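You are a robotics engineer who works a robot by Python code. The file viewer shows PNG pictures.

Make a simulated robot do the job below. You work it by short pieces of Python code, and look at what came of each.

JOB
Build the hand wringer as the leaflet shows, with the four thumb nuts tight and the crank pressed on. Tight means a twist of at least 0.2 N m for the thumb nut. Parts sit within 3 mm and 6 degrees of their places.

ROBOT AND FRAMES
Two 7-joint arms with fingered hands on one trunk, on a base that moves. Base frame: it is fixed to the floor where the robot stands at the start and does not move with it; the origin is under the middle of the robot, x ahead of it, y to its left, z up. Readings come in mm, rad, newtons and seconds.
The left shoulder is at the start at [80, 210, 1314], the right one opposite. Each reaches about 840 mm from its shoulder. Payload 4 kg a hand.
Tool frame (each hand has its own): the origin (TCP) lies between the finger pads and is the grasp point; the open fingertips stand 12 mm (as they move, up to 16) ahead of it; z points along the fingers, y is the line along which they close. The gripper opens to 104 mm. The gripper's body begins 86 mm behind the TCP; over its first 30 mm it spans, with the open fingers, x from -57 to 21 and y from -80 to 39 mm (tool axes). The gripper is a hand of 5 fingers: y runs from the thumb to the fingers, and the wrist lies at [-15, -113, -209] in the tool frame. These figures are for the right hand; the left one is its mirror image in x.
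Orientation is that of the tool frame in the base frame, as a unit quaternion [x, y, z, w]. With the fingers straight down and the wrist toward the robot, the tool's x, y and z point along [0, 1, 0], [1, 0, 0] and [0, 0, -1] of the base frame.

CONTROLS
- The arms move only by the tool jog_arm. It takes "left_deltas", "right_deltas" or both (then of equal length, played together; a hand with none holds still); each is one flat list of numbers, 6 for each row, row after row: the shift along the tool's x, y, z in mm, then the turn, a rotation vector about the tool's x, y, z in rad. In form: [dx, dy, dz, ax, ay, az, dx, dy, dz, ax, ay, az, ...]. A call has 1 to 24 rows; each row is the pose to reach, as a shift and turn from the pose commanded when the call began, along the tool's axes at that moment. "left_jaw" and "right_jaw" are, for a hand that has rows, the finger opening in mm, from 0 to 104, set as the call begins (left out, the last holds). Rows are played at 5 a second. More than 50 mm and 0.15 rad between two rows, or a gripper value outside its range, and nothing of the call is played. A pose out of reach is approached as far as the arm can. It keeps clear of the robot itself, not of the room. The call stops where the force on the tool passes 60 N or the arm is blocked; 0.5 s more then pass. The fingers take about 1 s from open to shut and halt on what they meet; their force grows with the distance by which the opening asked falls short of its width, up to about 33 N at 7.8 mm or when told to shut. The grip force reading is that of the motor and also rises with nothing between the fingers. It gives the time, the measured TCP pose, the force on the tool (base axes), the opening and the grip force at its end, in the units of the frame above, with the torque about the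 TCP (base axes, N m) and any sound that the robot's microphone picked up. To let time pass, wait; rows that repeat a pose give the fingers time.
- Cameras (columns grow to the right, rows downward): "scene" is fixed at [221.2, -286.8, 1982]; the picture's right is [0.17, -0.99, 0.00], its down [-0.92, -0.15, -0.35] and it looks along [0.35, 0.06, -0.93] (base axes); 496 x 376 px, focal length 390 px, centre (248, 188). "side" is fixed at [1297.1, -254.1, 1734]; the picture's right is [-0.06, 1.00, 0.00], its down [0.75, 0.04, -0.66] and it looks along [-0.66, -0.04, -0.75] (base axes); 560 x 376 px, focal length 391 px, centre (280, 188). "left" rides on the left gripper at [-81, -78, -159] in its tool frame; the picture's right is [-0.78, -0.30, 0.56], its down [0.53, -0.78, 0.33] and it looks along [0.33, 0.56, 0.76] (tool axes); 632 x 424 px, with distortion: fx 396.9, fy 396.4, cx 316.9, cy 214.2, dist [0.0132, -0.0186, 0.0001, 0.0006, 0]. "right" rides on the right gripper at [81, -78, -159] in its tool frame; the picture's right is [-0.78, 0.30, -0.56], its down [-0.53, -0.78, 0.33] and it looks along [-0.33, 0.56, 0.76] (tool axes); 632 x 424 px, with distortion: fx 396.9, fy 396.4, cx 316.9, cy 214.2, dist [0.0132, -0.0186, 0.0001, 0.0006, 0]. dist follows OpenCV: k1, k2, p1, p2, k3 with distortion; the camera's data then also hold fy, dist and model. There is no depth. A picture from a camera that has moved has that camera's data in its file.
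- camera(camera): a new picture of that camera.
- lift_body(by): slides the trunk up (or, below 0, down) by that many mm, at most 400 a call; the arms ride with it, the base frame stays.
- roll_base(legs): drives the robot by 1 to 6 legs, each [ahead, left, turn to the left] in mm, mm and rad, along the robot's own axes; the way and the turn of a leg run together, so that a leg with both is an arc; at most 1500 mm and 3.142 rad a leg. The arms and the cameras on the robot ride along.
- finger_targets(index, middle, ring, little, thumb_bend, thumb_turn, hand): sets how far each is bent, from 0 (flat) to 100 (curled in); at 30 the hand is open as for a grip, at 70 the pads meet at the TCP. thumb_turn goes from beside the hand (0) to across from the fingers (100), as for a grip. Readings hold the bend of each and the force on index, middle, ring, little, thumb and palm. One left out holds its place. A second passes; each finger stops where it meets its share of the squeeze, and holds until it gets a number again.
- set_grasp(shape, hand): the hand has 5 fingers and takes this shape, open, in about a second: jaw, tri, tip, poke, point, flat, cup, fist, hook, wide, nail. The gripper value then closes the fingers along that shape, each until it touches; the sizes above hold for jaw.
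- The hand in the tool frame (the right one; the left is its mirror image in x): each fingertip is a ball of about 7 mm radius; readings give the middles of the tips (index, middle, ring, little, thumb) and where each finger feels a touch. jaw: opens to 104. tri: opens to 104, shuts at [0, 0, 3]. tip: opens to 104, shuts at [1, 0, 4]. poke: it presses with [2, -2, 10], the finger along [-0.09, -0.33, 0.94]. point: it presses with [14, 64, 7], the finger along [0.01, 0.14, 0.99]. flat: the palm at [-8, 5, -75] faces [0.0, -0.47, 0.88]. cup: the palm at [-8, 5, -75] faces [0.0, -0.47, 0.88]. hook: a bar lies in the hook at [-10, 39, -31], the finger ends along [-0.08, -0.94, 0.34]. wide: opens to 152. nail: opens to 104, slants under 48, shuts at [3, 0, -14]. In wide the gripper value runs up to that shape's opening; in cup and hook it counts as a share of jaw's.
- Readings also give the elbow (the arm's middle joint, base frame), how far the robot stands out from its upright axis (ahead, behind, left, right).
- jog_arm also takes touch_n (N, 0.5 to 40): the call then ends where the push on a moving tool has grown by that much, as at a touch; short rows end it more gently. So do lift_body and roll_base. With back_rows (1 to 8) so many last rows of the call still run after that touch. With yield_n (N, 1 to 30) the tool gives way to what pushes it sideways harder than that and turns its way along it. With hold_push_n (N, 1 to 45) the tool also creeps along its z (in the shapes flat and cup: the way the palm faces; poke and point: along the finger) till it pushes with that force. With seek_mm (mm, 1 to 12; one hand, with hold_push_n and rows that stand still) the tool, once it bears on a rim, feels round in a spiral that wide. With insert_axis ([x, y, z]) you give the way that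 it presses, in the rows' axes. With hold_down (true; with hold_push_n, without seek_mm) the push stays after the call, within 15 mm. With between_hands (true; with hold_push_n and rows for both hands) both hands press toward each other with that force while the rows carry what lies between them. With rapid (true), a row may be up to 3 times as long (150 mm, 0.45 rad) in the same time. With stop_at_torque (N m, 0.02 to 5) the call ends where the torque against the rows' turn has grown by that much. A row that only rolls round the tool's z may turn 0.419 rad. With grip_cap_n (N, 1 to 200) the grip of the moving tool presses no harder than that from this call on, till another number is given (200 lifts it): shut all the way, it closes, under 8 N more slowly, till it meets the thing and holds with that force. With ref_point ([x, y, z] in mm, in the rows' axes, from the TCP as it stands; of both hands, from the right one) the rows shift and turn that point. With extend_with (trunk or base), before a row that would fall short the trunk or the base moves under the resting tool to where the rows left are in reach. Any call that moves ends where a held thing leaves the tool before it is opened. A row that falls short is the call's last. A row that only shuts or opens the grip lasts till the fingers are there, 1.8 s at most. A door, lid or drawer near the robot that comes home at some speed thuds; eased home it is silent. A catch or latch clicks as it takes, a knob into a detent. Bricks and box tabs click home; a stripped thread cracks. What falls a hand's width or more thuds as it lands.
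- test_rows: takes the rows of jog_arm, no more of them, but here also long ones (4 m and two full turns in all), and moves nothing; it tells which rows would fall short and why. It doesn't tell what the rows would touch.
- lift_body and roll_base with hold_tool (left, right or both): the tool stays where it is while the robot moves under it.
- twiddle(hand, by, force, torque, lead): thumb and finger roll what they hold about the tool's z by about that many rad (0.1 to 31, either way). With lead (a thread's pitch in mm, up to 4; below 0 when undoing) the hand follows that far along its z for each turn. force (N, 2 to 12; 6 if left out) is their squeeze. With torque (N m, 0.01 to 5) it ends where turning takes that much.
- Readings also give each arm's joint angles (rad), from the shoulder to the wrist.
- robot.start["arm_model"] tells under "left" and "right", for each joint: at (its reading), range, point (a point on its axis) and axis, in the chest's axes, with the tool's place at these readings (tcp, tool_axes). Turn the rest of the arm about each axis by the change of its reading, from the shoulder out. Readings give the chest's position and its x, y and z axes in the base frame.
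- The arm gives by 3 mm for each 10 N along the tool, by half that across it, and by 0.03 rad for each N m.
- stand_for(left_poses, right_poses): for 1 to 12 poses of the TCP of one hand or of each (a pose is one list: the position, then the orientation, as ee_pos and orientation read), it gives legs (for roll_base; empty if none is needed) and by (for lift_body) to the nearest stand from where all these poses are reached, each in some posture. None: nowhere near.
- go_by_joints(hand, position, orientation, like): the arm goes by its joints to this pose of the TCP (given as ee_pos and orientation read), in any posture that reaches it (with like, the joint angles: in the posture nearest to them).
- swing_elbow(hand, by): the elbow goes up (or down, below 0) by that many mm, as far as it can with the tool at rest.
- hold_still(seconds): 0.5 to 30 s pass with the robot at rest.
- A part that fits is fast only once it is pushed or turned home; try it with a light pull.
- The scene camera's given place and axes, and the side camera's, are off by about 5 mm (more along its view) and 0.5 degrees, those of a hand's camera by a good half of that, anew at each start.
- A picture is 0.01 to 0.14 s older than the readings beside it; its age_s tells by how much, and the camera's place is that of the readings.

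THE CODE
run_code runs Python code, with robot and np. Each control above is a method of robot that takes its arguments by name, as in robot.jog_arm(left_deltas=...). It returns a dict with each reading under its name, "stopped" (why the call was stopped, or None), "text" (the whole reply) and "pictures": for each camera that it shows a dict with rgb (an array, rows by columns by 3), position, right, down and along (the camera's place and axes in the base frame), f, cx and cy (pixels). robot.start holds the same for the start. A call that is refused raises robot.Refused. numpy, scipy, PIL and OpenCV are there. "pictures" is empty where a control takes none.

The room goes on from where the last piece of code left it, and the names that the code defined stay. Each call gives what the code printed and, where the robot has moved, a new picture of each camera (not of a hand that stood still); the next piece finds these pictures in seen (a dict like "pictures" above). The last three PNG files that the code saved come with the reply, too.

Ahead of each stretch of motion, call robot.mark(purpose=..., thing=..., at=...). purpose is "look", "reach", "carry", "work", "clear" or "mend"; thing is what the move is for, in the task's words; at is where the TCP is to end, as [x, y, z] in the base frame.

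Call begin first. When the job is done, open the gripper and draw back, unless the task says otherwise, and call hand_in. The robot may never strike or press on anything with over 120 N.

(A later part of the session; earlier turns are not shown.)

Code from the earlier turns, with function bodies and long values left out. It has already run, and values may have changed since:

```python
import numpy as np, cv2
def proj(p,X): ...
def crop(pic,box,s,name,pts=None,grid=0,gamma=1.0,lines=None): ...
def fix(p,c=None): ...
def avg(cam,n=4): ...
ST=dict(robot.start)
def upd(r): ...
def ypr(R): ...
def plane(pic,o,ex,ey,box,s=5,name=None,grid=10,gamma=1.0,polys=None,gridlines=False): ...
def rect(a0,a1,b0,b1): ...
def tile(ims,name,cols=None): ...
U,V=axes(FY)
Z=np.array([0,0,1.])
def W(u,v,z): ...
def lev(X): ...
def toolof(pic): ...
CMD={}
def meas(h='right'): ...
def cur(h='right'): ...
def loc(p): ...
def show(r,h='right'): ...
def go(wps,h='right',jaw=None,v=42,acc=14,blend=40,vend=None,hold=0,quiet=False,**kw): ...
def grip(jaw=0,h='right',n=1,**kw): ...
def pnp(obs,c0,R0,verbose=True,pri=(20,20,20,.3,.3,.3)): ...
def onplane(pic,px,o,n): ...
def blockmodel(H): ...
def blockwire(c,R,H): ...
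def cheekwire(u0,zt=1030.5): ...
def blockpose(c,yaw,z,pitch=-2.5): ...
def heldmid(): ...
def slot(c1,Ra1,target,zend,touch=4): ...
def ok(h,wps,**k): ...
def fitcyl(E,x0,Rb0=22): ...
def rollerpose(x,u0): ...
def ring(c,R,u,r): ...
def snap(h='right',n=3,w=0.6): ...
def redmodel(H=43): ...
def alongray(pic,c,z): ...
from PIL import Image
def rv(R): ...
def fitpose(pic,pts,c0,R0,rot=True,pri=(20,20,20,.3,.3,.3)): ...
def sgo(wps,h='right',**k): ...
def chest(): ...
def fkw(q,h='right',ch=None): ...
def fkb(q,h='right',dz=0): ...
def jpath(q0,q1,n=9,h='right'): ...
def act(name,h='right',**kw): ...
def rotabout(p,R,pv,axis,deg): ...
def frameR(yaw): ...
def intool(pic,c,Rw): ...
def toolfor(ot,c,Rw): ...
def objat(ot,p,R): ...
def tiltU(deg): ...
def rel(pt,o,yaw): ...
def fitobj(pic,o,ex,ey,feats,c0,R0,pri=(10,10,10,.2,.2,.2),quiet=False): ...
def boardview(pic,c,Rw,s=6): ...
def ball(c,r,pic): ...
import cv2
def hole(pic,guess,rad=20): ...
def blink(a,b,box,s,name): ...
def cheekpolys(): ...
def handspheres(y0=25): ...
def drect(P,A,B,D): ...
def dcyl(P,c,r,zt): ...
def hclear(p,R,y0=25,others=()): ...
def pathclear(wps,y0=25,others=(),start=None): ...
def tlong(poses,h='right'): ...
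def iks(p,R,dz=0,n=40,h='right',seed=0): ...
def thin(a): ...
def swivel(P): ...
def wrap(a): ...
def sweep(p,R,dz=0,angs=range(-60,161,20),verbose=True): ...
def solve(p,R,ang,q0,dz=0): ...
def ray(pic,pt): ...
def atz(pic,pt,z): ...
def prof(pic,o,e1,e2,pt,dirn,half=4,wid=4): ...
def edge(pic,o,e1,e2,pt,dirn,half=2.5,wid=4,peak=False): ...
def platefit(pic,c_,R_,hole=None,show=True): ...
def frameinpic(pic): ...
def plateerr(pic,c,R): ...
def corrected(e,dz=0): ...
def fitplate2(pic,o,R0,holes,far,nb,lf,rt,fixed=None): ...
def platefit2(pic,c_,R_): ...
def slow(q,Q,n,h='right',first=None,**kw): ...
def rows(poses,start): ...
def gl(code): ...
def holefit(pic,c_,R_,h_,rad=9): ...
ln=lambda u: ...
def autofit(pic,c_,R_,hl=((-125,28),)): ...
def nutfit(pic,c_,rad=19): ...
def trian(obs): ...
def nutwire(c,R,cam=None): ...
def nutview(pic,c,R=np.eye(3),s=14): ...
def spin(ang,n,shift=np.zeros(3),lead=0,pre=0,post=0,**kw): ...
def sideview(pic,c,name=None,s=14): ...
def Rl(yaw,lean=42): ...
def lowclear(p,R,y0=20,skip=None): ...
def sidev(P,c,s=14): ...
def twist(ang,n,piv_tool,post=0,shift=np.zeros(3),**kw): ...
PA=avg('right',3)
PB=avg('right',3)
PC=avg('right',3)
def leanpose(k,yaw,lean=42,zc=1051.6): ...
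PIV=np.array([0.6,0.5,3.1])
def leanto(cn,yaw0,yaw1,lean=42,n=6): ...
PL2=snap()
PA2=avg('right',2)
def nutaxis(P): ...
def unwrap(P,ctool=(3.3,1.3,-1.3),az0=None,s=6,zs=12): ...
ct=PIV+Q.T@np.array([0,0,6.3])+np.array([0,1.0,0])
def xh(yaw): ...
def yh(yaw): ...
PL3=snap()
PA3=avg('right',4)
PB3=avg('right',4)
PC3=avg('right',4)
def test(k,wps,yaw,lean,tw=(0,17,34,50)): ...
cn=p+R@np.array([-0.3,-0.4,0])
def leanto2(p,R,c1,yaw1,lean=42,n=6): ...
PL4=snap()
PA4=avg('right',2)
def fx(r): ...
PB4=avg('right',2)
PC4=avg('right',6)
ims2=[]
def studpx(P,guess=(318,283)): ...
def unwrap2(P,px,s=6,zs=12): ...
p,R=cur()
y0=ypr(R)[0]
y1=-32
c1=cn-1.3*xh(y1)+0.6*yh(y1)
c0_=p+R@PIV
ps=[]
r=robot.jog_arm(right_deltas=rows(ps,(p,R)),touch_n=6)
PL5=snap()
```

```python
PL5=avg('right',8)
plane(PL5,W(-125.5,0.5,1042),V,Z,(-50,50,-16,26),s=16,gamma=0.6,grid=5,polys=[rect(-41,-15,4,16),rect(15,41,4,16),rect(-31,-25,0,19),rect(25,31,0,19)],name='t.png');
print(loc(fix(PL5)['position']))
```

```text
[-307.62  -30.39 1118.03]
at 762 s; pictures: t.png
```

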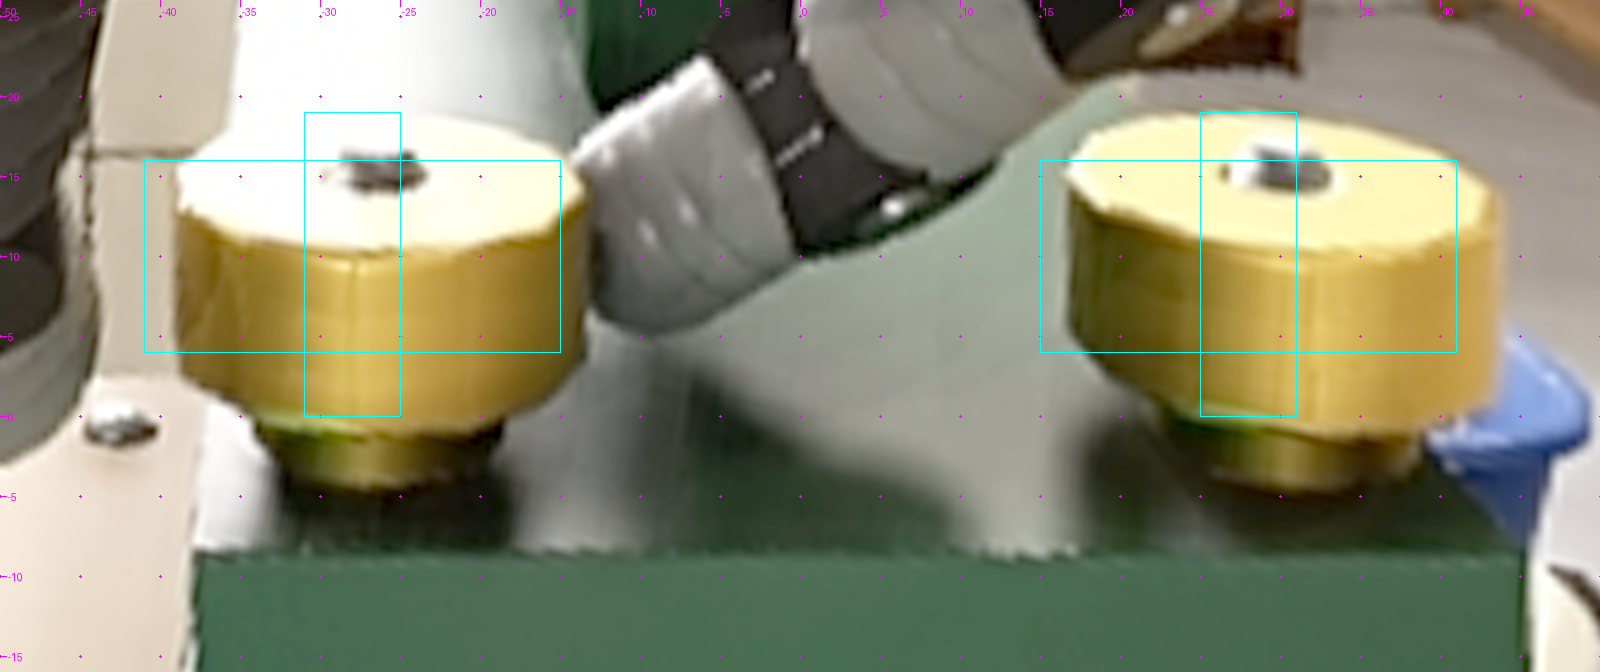

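```python
p,R=cur()
q=p+0.8*yh(-32)
r=robot.jog_arm(right_deltas=rows([(q,R)],(p,R)),right_jaw=0); upd(r); CMD.clear()
print(r['right_finger forces'],r['right_ft_force'],r['right_wrist_torque'],r['right_touch'],r['right_fingertips'][0],r['right_fingertips'][4],r['right_grip_width'],r['right_gripper_force'],fx(r))
PA5=avg('right',4)
blink(PA3,PA5,(255,235,355,335),7,'b.png')
```

```text
[26.8, 0.0, 0.1, 0.0, 26.4, 0.0] [-1.6, -2.6, -0.5] [-0.02, -0.03, 0.04] [[0.5, 12.0, 4.4], None, None, None, [1.3, -13.5, 2.1]] [-0.1, 14.4, 3.9] [-0.4, -15.1, 2.2] 14.6 33.4 (np.float64(-3.1), np.float64(0.0))
at 763 s; pictures: scene, right, side, b.png
```

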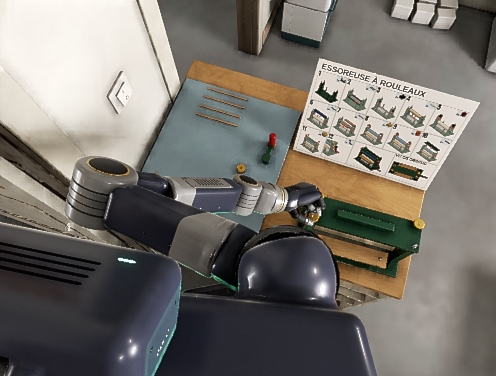

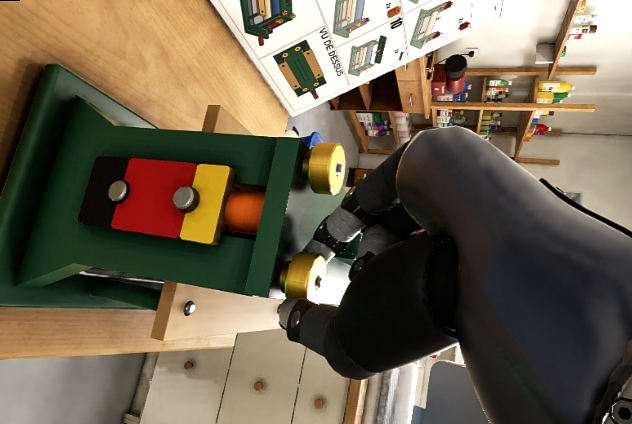

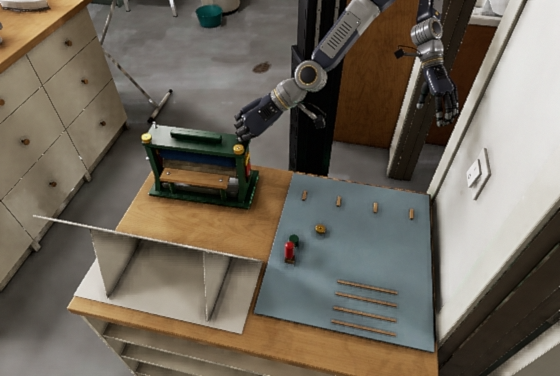

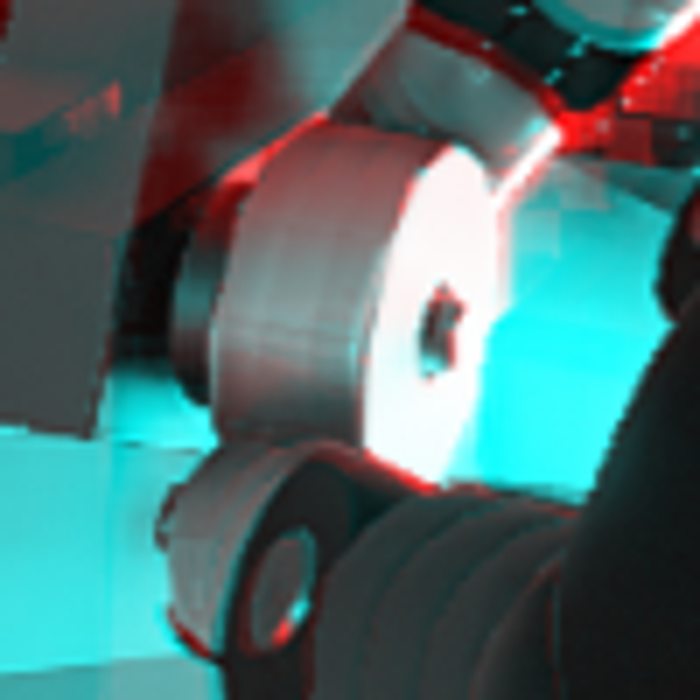

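```python
p,R=cur()
robot.mark(purpose='work',thing='thumb nut',at=[float(x) for x in p])
r=twist(np.radians(20),5,(0.3,-0.2,3.1),post=1,shift=0.7*xh(-42),stop_at_torque=0.27)
print(r['right_touch'],fx(r),loc(cur()[0]))
PB5=avg('right',4)
ims2=[]
for P in (PC3,PA5,PB5):
    a=P['rgb'][225:345,265:355].astype(float); a=255*(a/255)**0.55
    ims2.append(np.array(Image.fromarray(a.astype('uint8')).resize((540,720),Image.BICUBIC)))
Image.fromarray(np.hstack(ims2)).save('t.png')
```

```text
t 765.1 stopped: None []
pos [-116.42  -30.1  1055.2 ] [-52.8  -0.2 -42.4] F [-2.4, -11.3, 6.6] T [0.04, 0.01, -0.05] w 5.9 [1.9, 0.0, 0.0, 0.1, 10.2, 0.0] [2.1, 10.6, 4.3] [-6.3, 1.8, -2.2]
[[2.9, 7.1, 1.9], None, None, None, [-3.0, -1.3, -0.1]] (np.float64(-8.7), np.float64(7.5)) [-125.45  -25.55 1052.56]
at 765 s; pictures: scene, right, side, t.png
```

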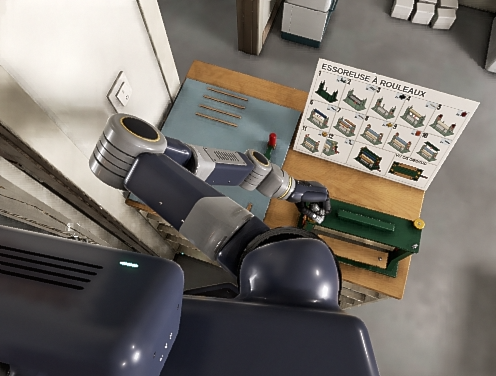

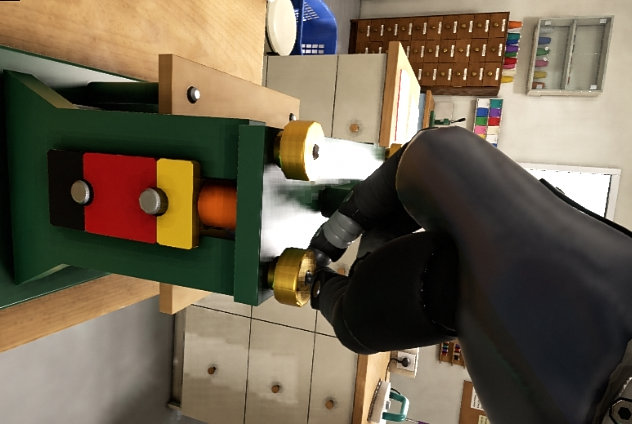

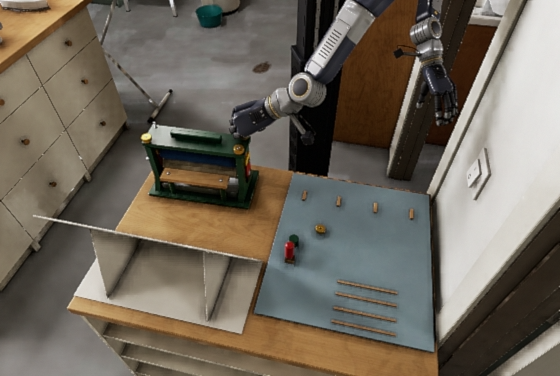

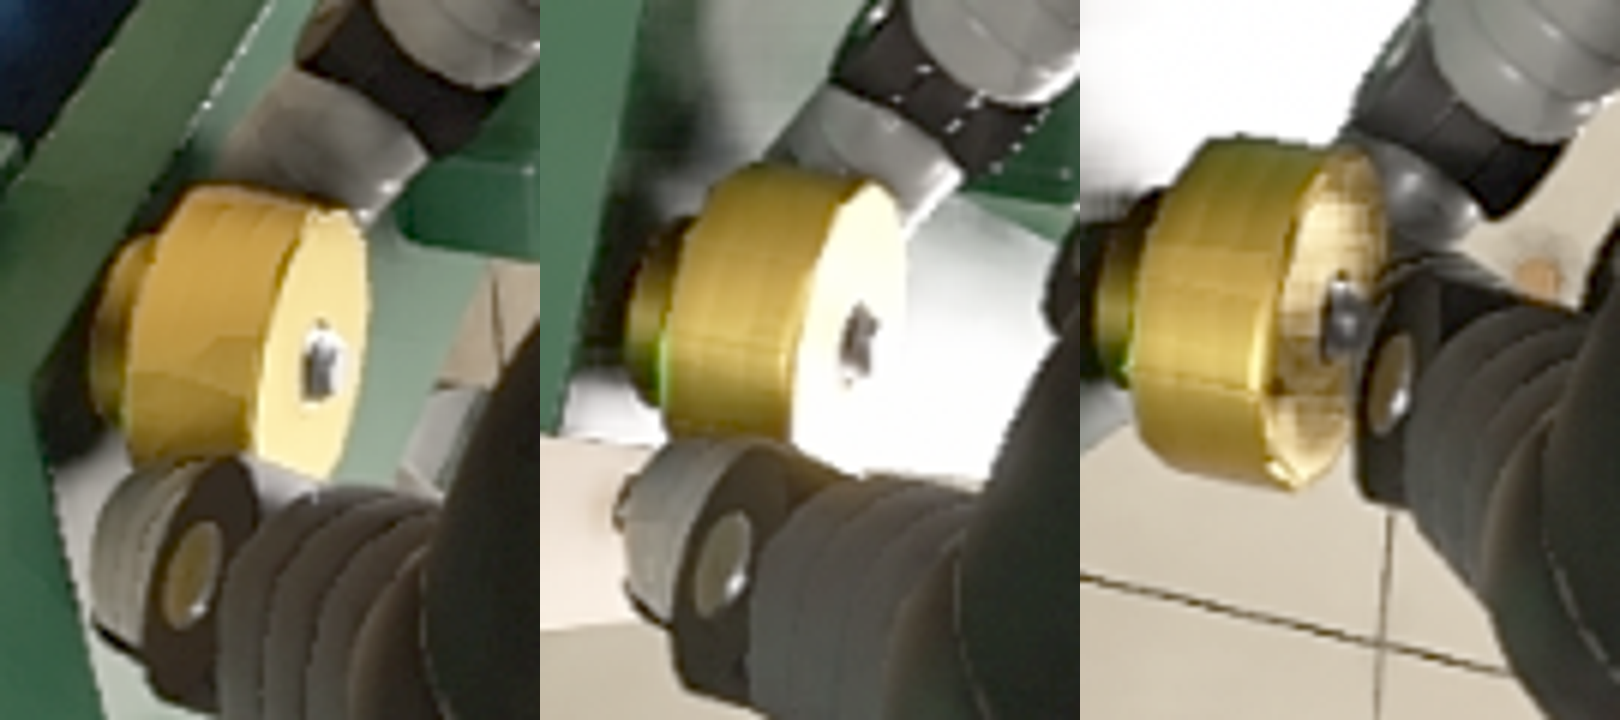

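```python
robot.mark(purpose='mend',thing='thumb nut',at=[float(x) for x in cur()[0]])
r=grip(34,n=2)
PL6=avg('right',8)
def endview(P,u0=-141.0):
    return plane(P,W(u0,0,1036),V,Z,(-50,50,-16,26),s=16,gamma=0.6,grid=5)
for P in (PL2,PL3,PL4,PL5,PL6):
    pt,Rt=toolof(P); print(loc(pt),ypr(Rt),loc(fix(P)['position']))
tile([endview(PL3),endview(PL5)],'t.png',cols=1)
tile([endview(PL2),endview(PL6)],'t2.png',cols=1)
```

```text
t 767.3 | cmd [ 511.96 -393.16 1052.56] loc [-125.45  -25.55 1052.56] ypr [-52.  -0. -42.] read-cmd [-5.16 -8.34  2.24] [-0.62  0.44 -0.46] 
    F [-0.7, 0.4, 0.2] T [-0.02, 0.0, 0.0] w 35.6 ff [0.0, 0.0, 0.0, 0.0, 0.0, 0.0] elbow [442.5, -62.0, 1446.0]
    tips [[0.5, 24.5, 3.7], [-8.9, -3.5, -46.7], [-24.8, -6.6, -55.7], [-35.7, -8.6, -61.4], [0.0, -24.8, 3.0]] [56.0, 93.0, 95.0, 96.0, 57.0, 100.0]
[-127.9    30.07 1054.31] [-37.9  -0.  -42. ] [-308.97   45.98 1118.47]
[-125.84   29.32 1056.21] [-54.9  -0.  -42.1] [-294.51   97.38 1120.03]
[-125.88  -26.6  1052.89] [ -9.9   0.1 -41.9] [-293.19  -97.24 1117.48]
[-125.94  -27.   1053.74] [-31.5   0.3 -42.1] [-307.62  -30.39 1118.03]
[-117.41  -29.48 1055.95] [-52.6  -0.1 -42.6] [-289.19   31.9  1118.25]
at 767 s; pictures: scene, right, side, t.png, t2.png
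```

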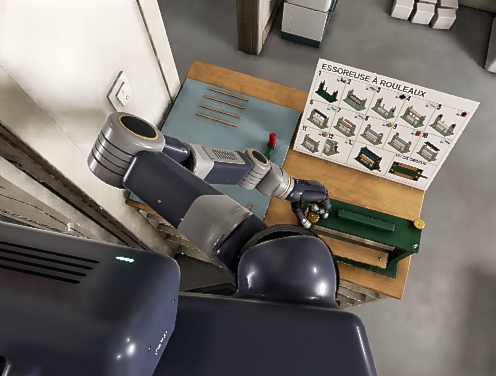

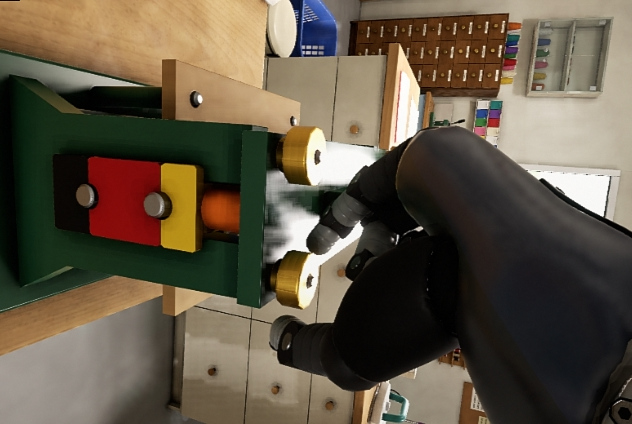

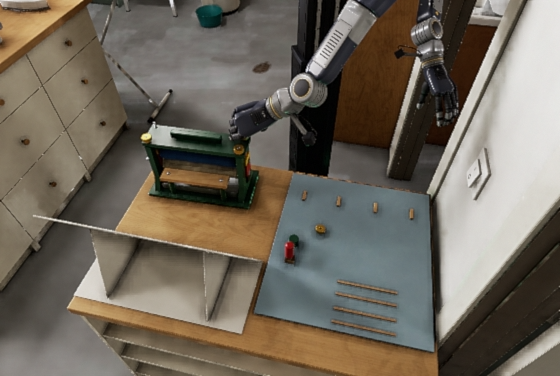

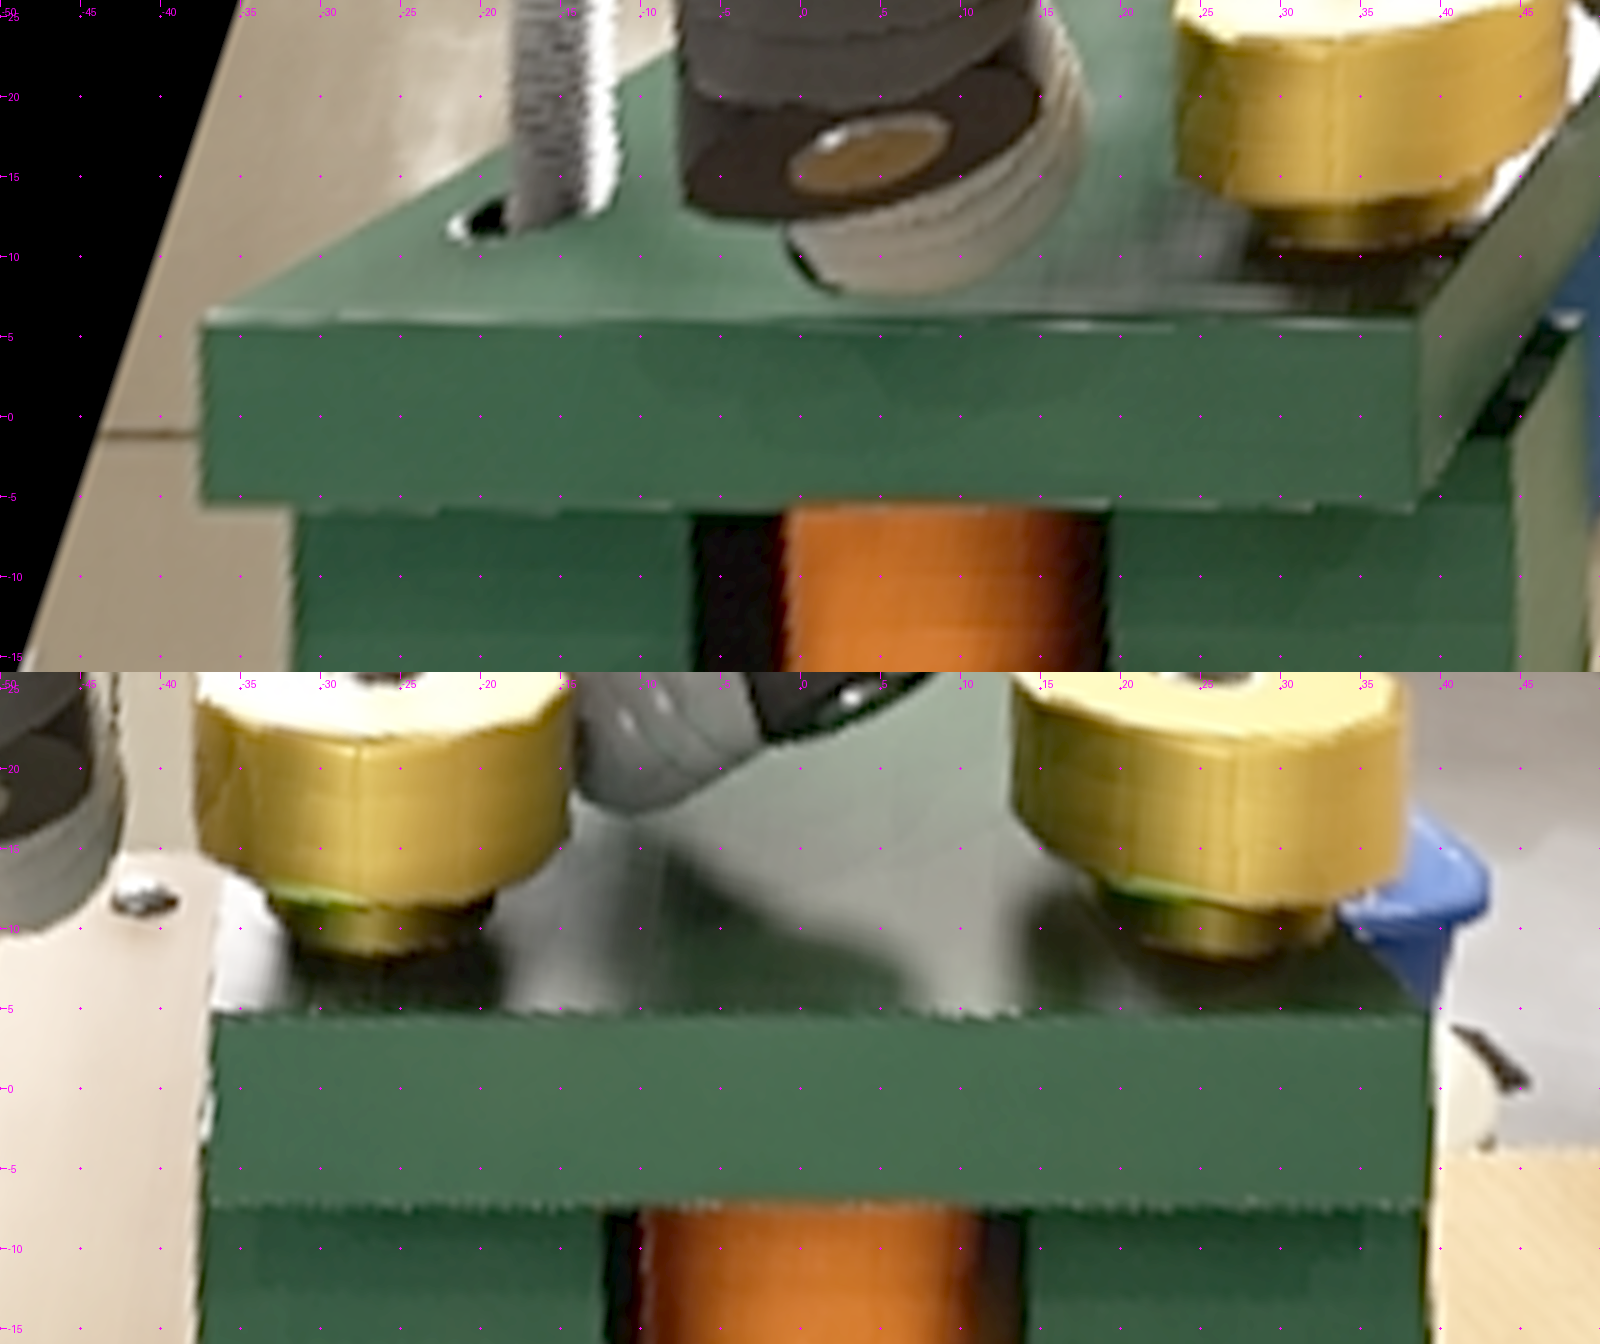

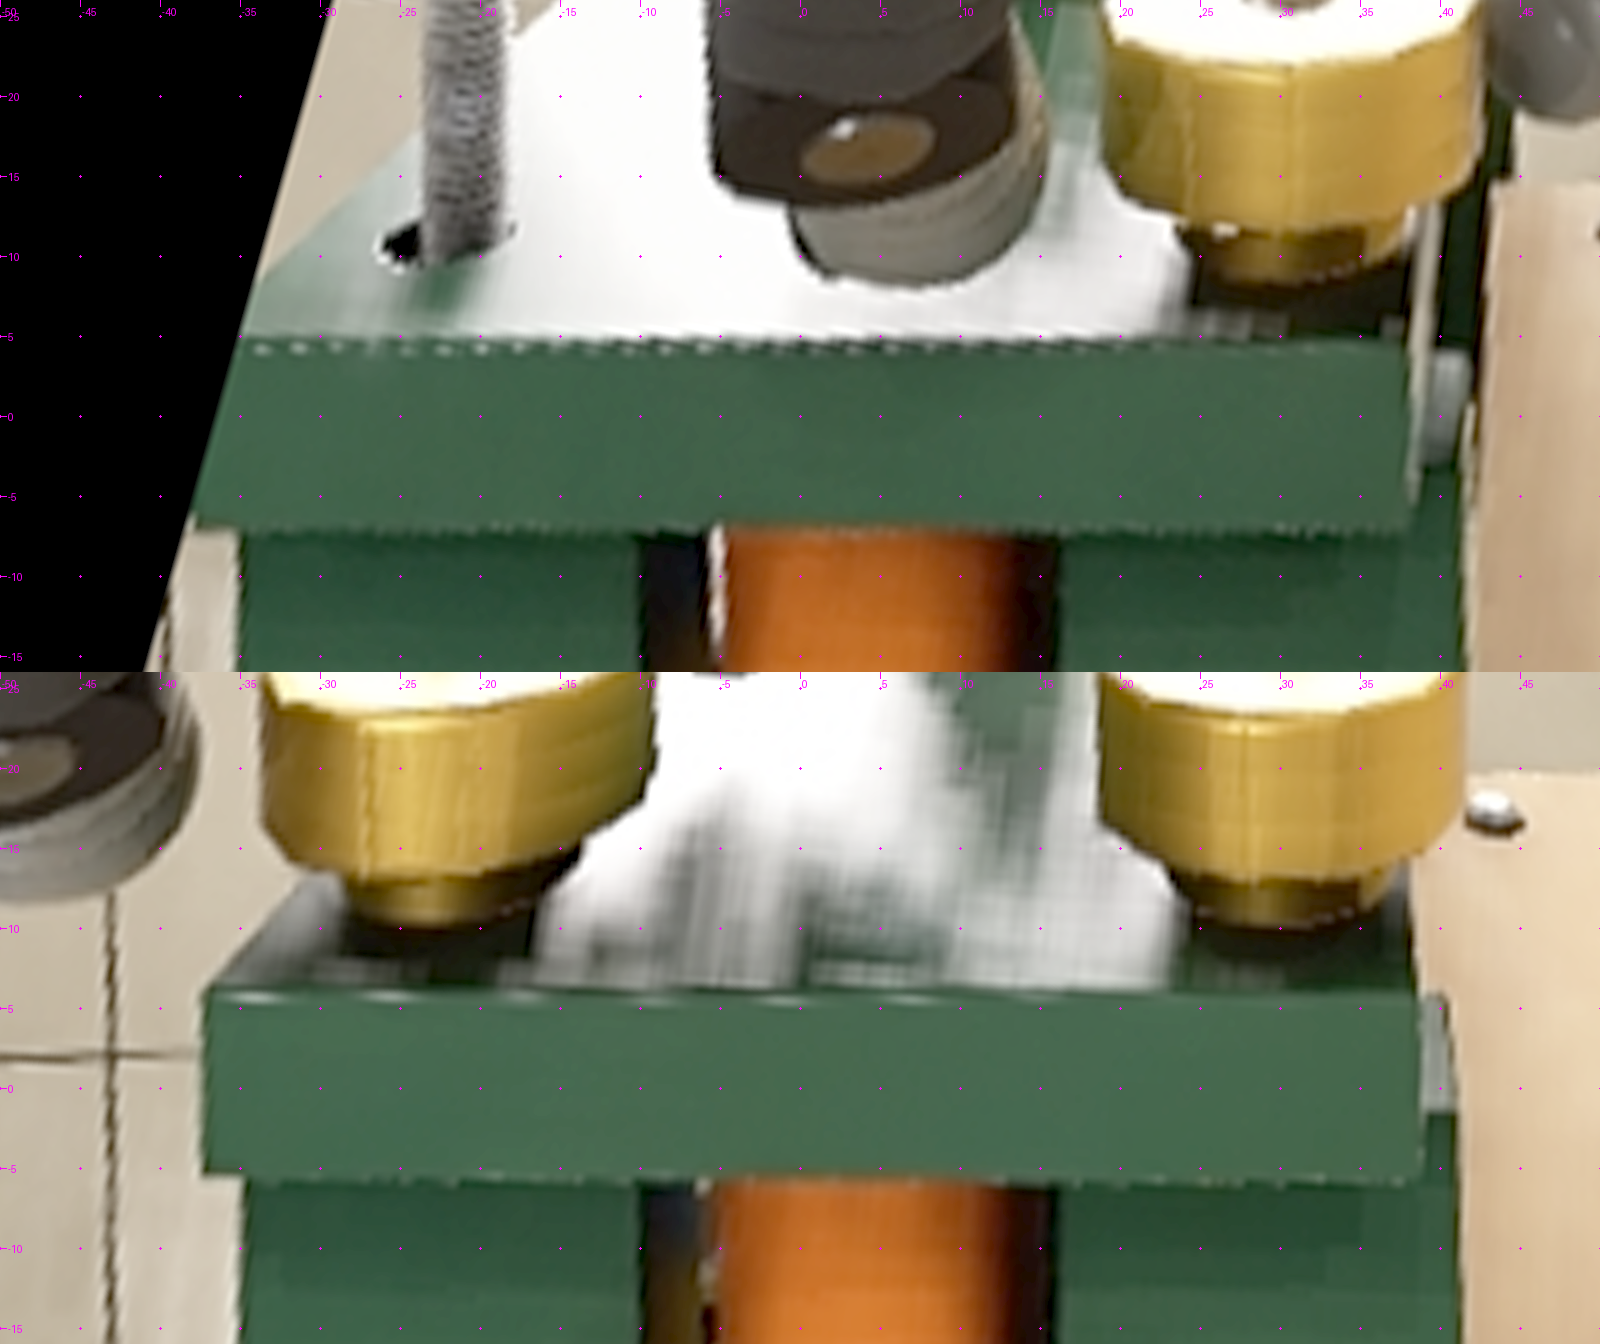

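```python
def unwrapW(P,c,s=6,zs=12):
    pf=fix(P); az=np.arange(20,160,1/s); zz=np.arange(3,-14,-1/zs); A,Zz=np.meshgrid(np.radians(az),zz)
    Pw=c+np.dstack([12.8*np.cos(A),12.8*np.sin(A),Zz])
    q=proj(pf,Pw.reshape(-1,3)).reshape(*A.shape,2).astype('float32')
    im=cv2.remap(P['rgb'].astype('float32'),q[...,0],q[...,1],cv2.INTER_CUBIC)
    g=im[...,:2].mean(2); gx=g-cv2.GaussianBlur(g,(0,0),sigmaX=18,sigmaY=0.1)
    out=np.hstack([np.clip(im,0,255),np.dstack([np.clip(128+12*gx,0,255)]*3)]).astype('uint8').copy()
    for a in range(30,151,30):
        for o in (0,im.shape[1]): cv2.line(out,(int((a-20)*s)+o,0),(int((a-20)*s)+o,14),(255,0,255),2)
    return out
Image.fromarray(np.vstack([unwrapW(PL5,W(-127.3,-26.4,1057)),unwrapW(PL6,W(-126.4,-27.0,1057.8)),unwrapW(PL5,W(-127.3,29.6,1057)),unwrapW(PL6,W(-126.4,29.0,1057.8))])).save('t2.png')
p,R=cur(); y0=ypr(R)[0]; y1=-33
c1=cn+0.5*xh(y1)+1.3*yh(y1); c1[2]=1049.5; c0_=p+R@PIV
ps=[]
for t in np.linspace(0,1,5)[1:]:
    Q=Rl(y0+(y1-y0)*t); ps.append((c0_+(c1-c0_)*t-Q@PIV,Q))
r=robot.jog_arm(right_deltas=rows(ps,(p,R)),touch_n=6); upd(r); CMD.clear(); print(r['stopped'])
print(loc(meas()[0]),loc(ps[-1][0]),ypr(meas()[1]),r['right_ft_force'],r['right_wrist_torque'],r['right_finger forces'],r['right_elbow'])
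PL7=avg('right',8); print(loc(toolof(PL7)[0]),loc(fix(PL7)['position']))
tile([endview(PL7)],'t.png',cols=1)
blink(PA3,PL7,(255,235,355,335),7,'b.png')
```

```text
None
[-126.5   -26.54 1052.4 ] [-126.81  -25.74 1052.21] [-33.1   0.3 -42.1] [0.2, 0.0, -0.5] [0.02, -0.01, 0.03] [0.1, 0.0, 0.0, 0.0, 0.0, 0.1] [379.8, -33.3, 1429.4]
[-127.07  -26.39 1053.89] [-308.74  -25.73 1118.33]
at 769 s; pictures: scene, right, side, t2.png, t.png, b.png
```

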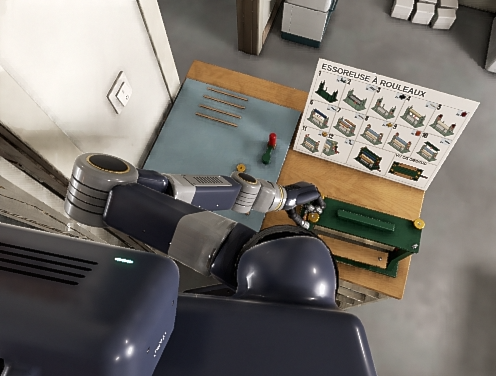

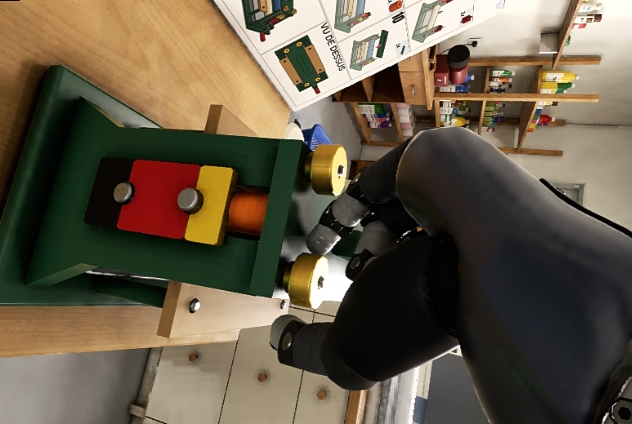

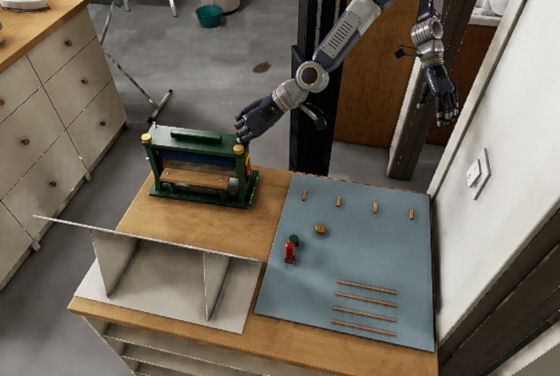

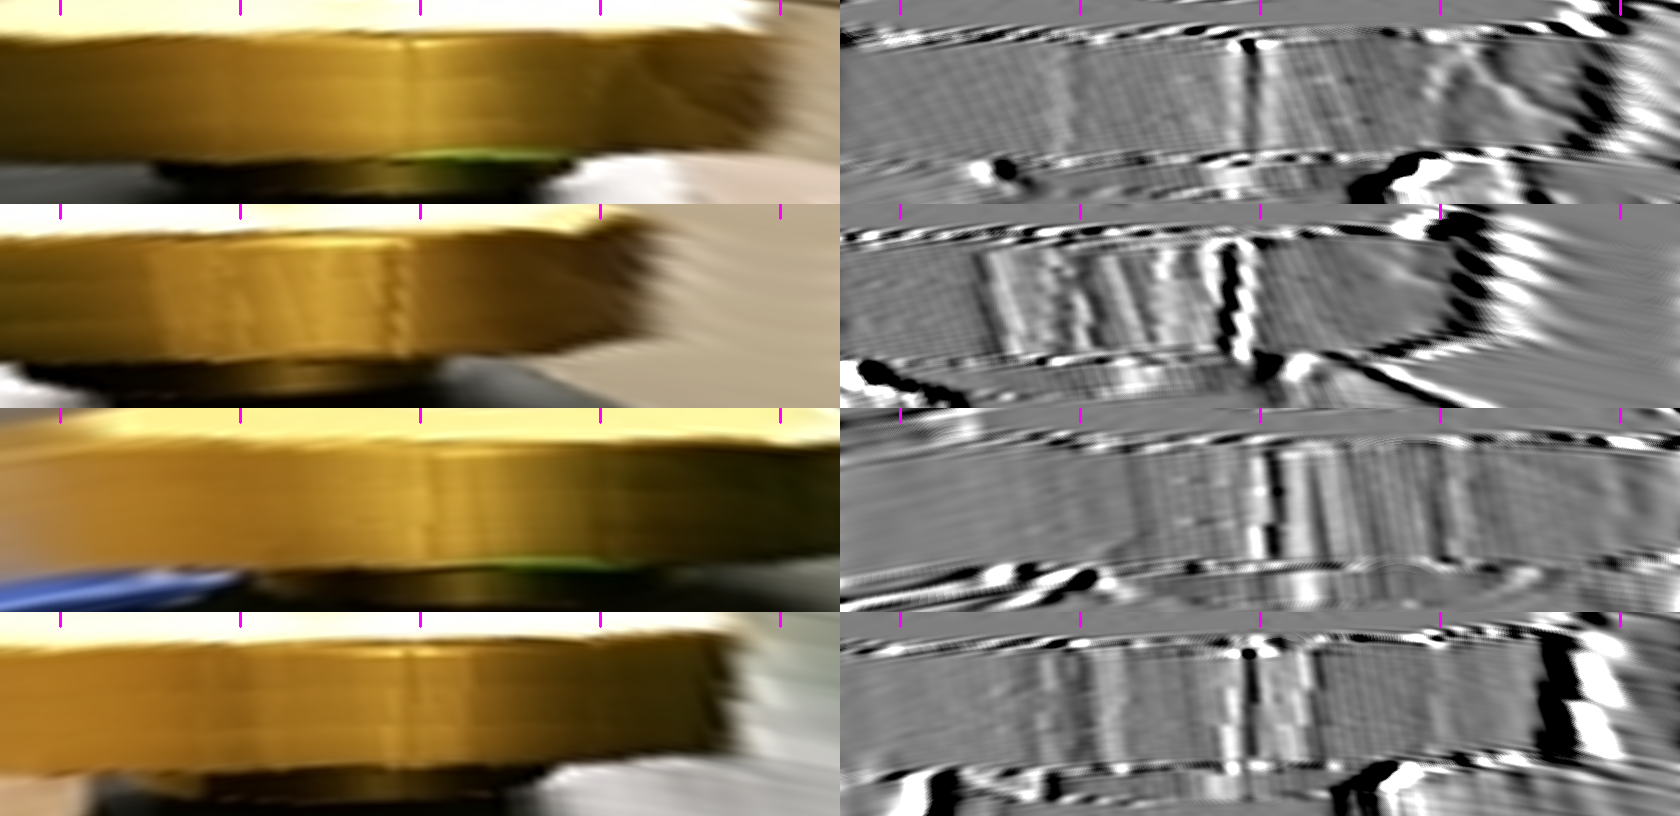

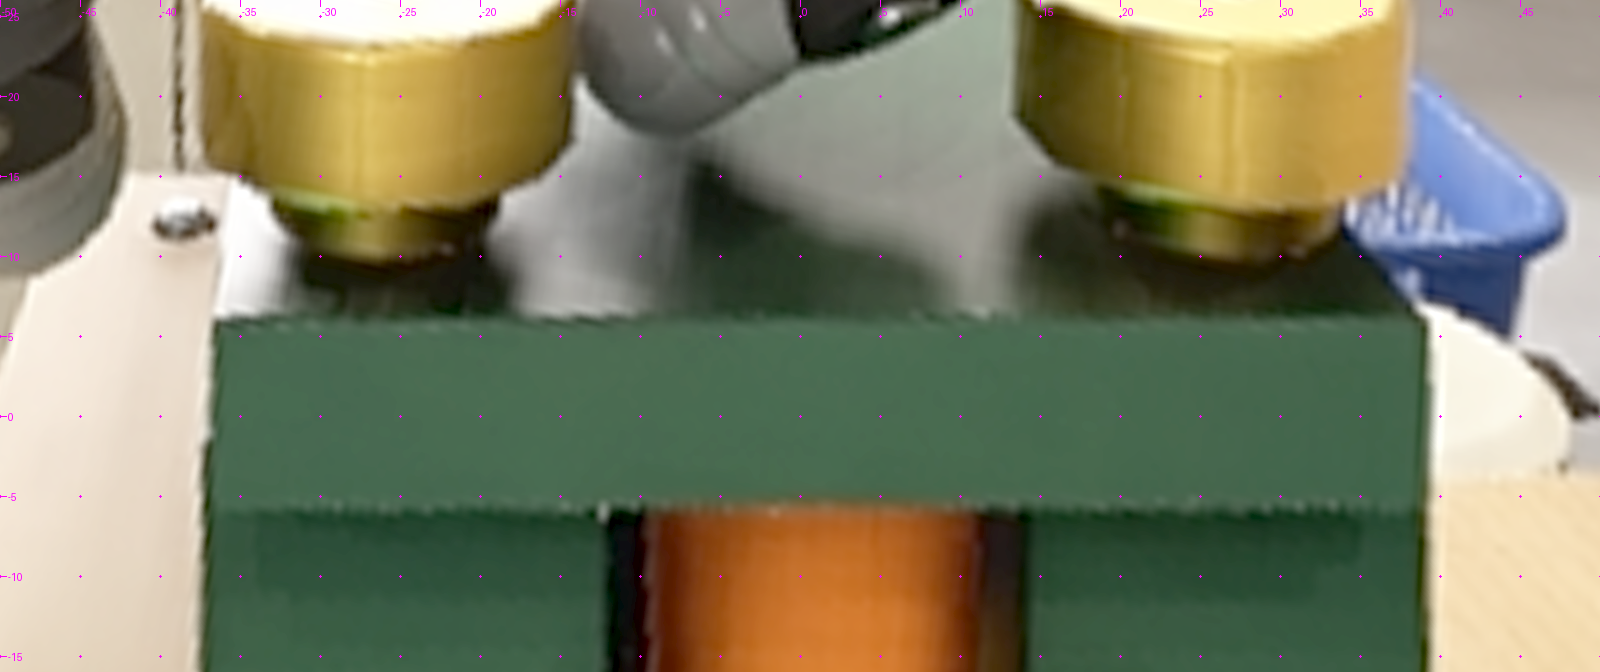

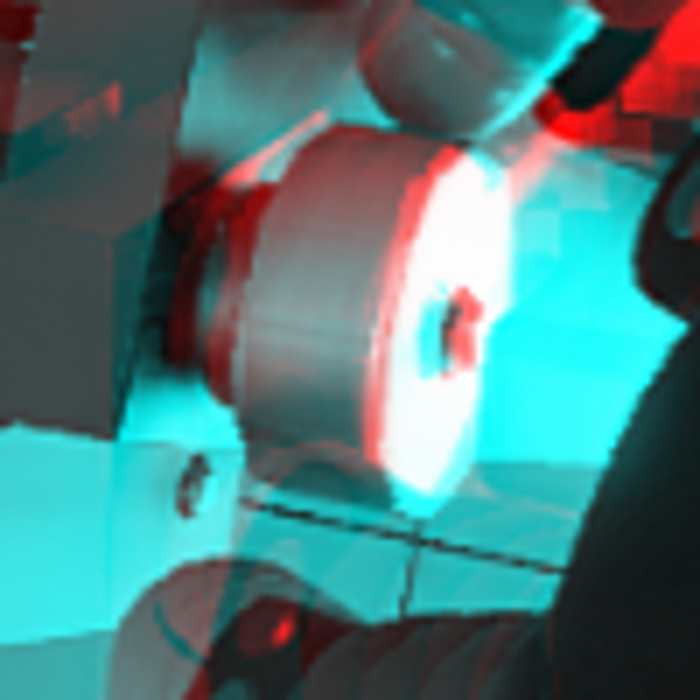

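```python
p,R=cur()
robot.mark(purpose='work',thing='thumb nut',at=[float(x) for x in p])
r=grip(0); print(r['right_touch'],fx(r))
PA7=avg('right',2)
if abs(fx(r)[0])<2.0:
    r=twist(np.radians(12),3,(0.4,0.2,3.1),post=1,stop_at_torque=0.28)
    print(r['right_touch'],fx(r),loc(cur()[0]))
    PB7=avg('right',2)
```

```text
t 769.7 | cmd [ 511.9  -391.81 1052.05] loc [-126.78  -25.77 1052.05] ypr [-33.   0. -42.] read-cmd [-0.8   1.31  0.95] [-0.06  0.31 -0.4 ] 
    F [-1.1, 0.9, 0.5] T [0.0, 0.02, -0.05] w 22.8 ff [22.7, 0.0, 0.0, 0.0, 23.9, 0.0] elbow [379.8, -33.3, 1429.4]
    tips [[-0.7, 15.9, 3.1], [-9.1, -3.9, -50.1], [-25.4, -7.7, -58.4], [-35.9, -7.9, -63.8], [0.3, -13.5, 1.7]] [63.0, 95.0, 97.0, 98.0, 62.0, 100.0]
[[1.3, 13.9, 3.2], None, None, None, [1.1, -10.7, 1.7]] (np.float64(0.2), np.float64(-1.4))
t 771.0 stopped: None []
pos [-127.36  -24.43 1051.9 ] [-45.2  -0.4 -42.1] F [-2.9, 1.0, 0.7] T [-0.03, -0.03, 0.06] w 17.2 [26.6, 0.0, 0.0, 0.0, 29.6, 0.1] [-0.2, 15.8, 3.4] [-1.1, -13.1, 1.6]
[[-0.3, 14.1, 2.7], None, None, None, [-0.8, -11.1, 2.1]] (np.float64(-1.4), np.float64(-2.8)) [-126.67  -25.34 1052.08]
at 771 s; pictures: scene, right, side
```

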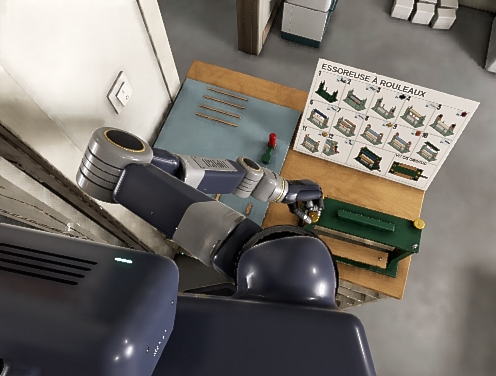

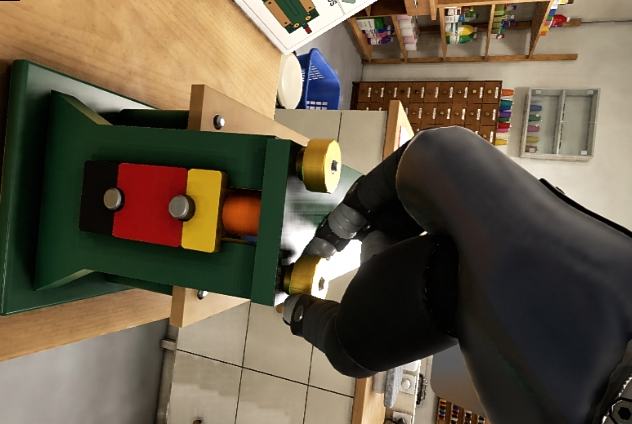

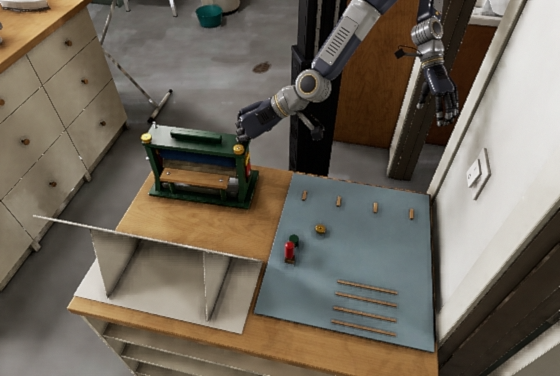

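```python
PB7=avg('right',8)
Image.fromarray(np.vstack([unwrapW(P,W(-126.9,-26.6,1058.3)) for P in (PL7,PA7,PB7)])).save('t2.png')
ims2=[]
for P in (PC3,PA7,PB7):
    a=P['rgb'][225:345,265:355].astype(float); a=255*(a/255)**0.55
    ims2.append(np.array(Image.fromarray(a.astype('uint8')).resize((540,720),Image.BICUBIC)))
Image.fromarray(np.hstack(ims2)).save('t.png')
for P in (PL7,PA7,PB7): print(loc(toolof(P)[0]),ypr(toolof(P)[1]))
print(r['text'])
```

```text
[-127.07  -26.39 1053.89] [-32.8   0.4 -42. ]
[-126.7   -26.4  1053.93] [-33.    0.5 -42.1]
[-127.54  -25.96 1052.03] [-44.8  -0.3 -41.9]
clock: 771.0
left_ee_pos: [309.5, 155.5, 988.8]
left_orientation: [0.57, 0.817, 0.07, 0.053]
left_ft_force: [-0.2, -1.1, -0.8]
left_wrist_torque: [-0.04, 0.03, 0.01]
left_grip_width: 103.7
left_gripper_force: 0.1
left_shape: jaw
left_bend: [30.0, 30.0, 30.0, 30.0, 30.0, 97.0]
left_finger forces: [0.0, 0.1, 0.1, 0.0, 0.1, 0.1]
left_fingertips: [[-5.3, 57.6, 3.1], [11.5, 60.0, 4.4], [27.4, 60.3, 1.0], [42.5, 56.8, -19.0], [0.5, -59.0, 1.6]]
left_joint angles: [-0.726, -1.056, 0.209, 2.122, -0.67, -0.496, 1.19]
left_elbow: [-106.3, 168.6, 1300.6]
right_ee_pos: [513.3, -391.4, 1051.9]
right_orientation: [0.862, 0.357, -0.331, 0.14]
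right_ft_force: [-2.9, 1.0, 0.7]
right_wrist_torque: [-0.03, -0.03, 0.06]
right_grip_width: 17.2
right_gripper_force: 32.9
right_shape: tip
right_bend: [65.0, 100.0, 100.0, 100.0, 64.0, 100.0]
right_finger forces: [26.6, 0.0, 0.0, 0.0, 29.6, 0.1]
right_fingertips: [[-0.2, 15.8, 3.4], [-8.7, -3.5, -58.5], [-24.8, -5.1, -64.7], [-35.4, -5.9, -70.3], [-1.1, -13.1, 1.6]]
right_touch: [[-0.3, 14.1, 2.7], -, -, -, [-0.8, -11.1, 2.1]]
right_joint angles: [-0.747, 1.553, 2.498, 1.855, 0.073, 0.466, -1.85]
right_elbow: [419.7, -45.8, 1442.4]
right joints allow a turn about the tool's z of: [5.585, -0.524]
trunk travel left (down, up): [-805.0, 35.0]
robot x, y, heading: [145.2, -148.5, 0.354]
stands out: [384.0, 270.0, 461.0, 383.0]
chest position: [148.8, -148.3, 1429.6]
chest axes: [[0.9388, 0.3445, -0.0008], [-0.3445, 0.9388, -0.0014], [0.0003, 0.0015, 1.0]]
at 771 s; pictures: t2.png, t.png
```

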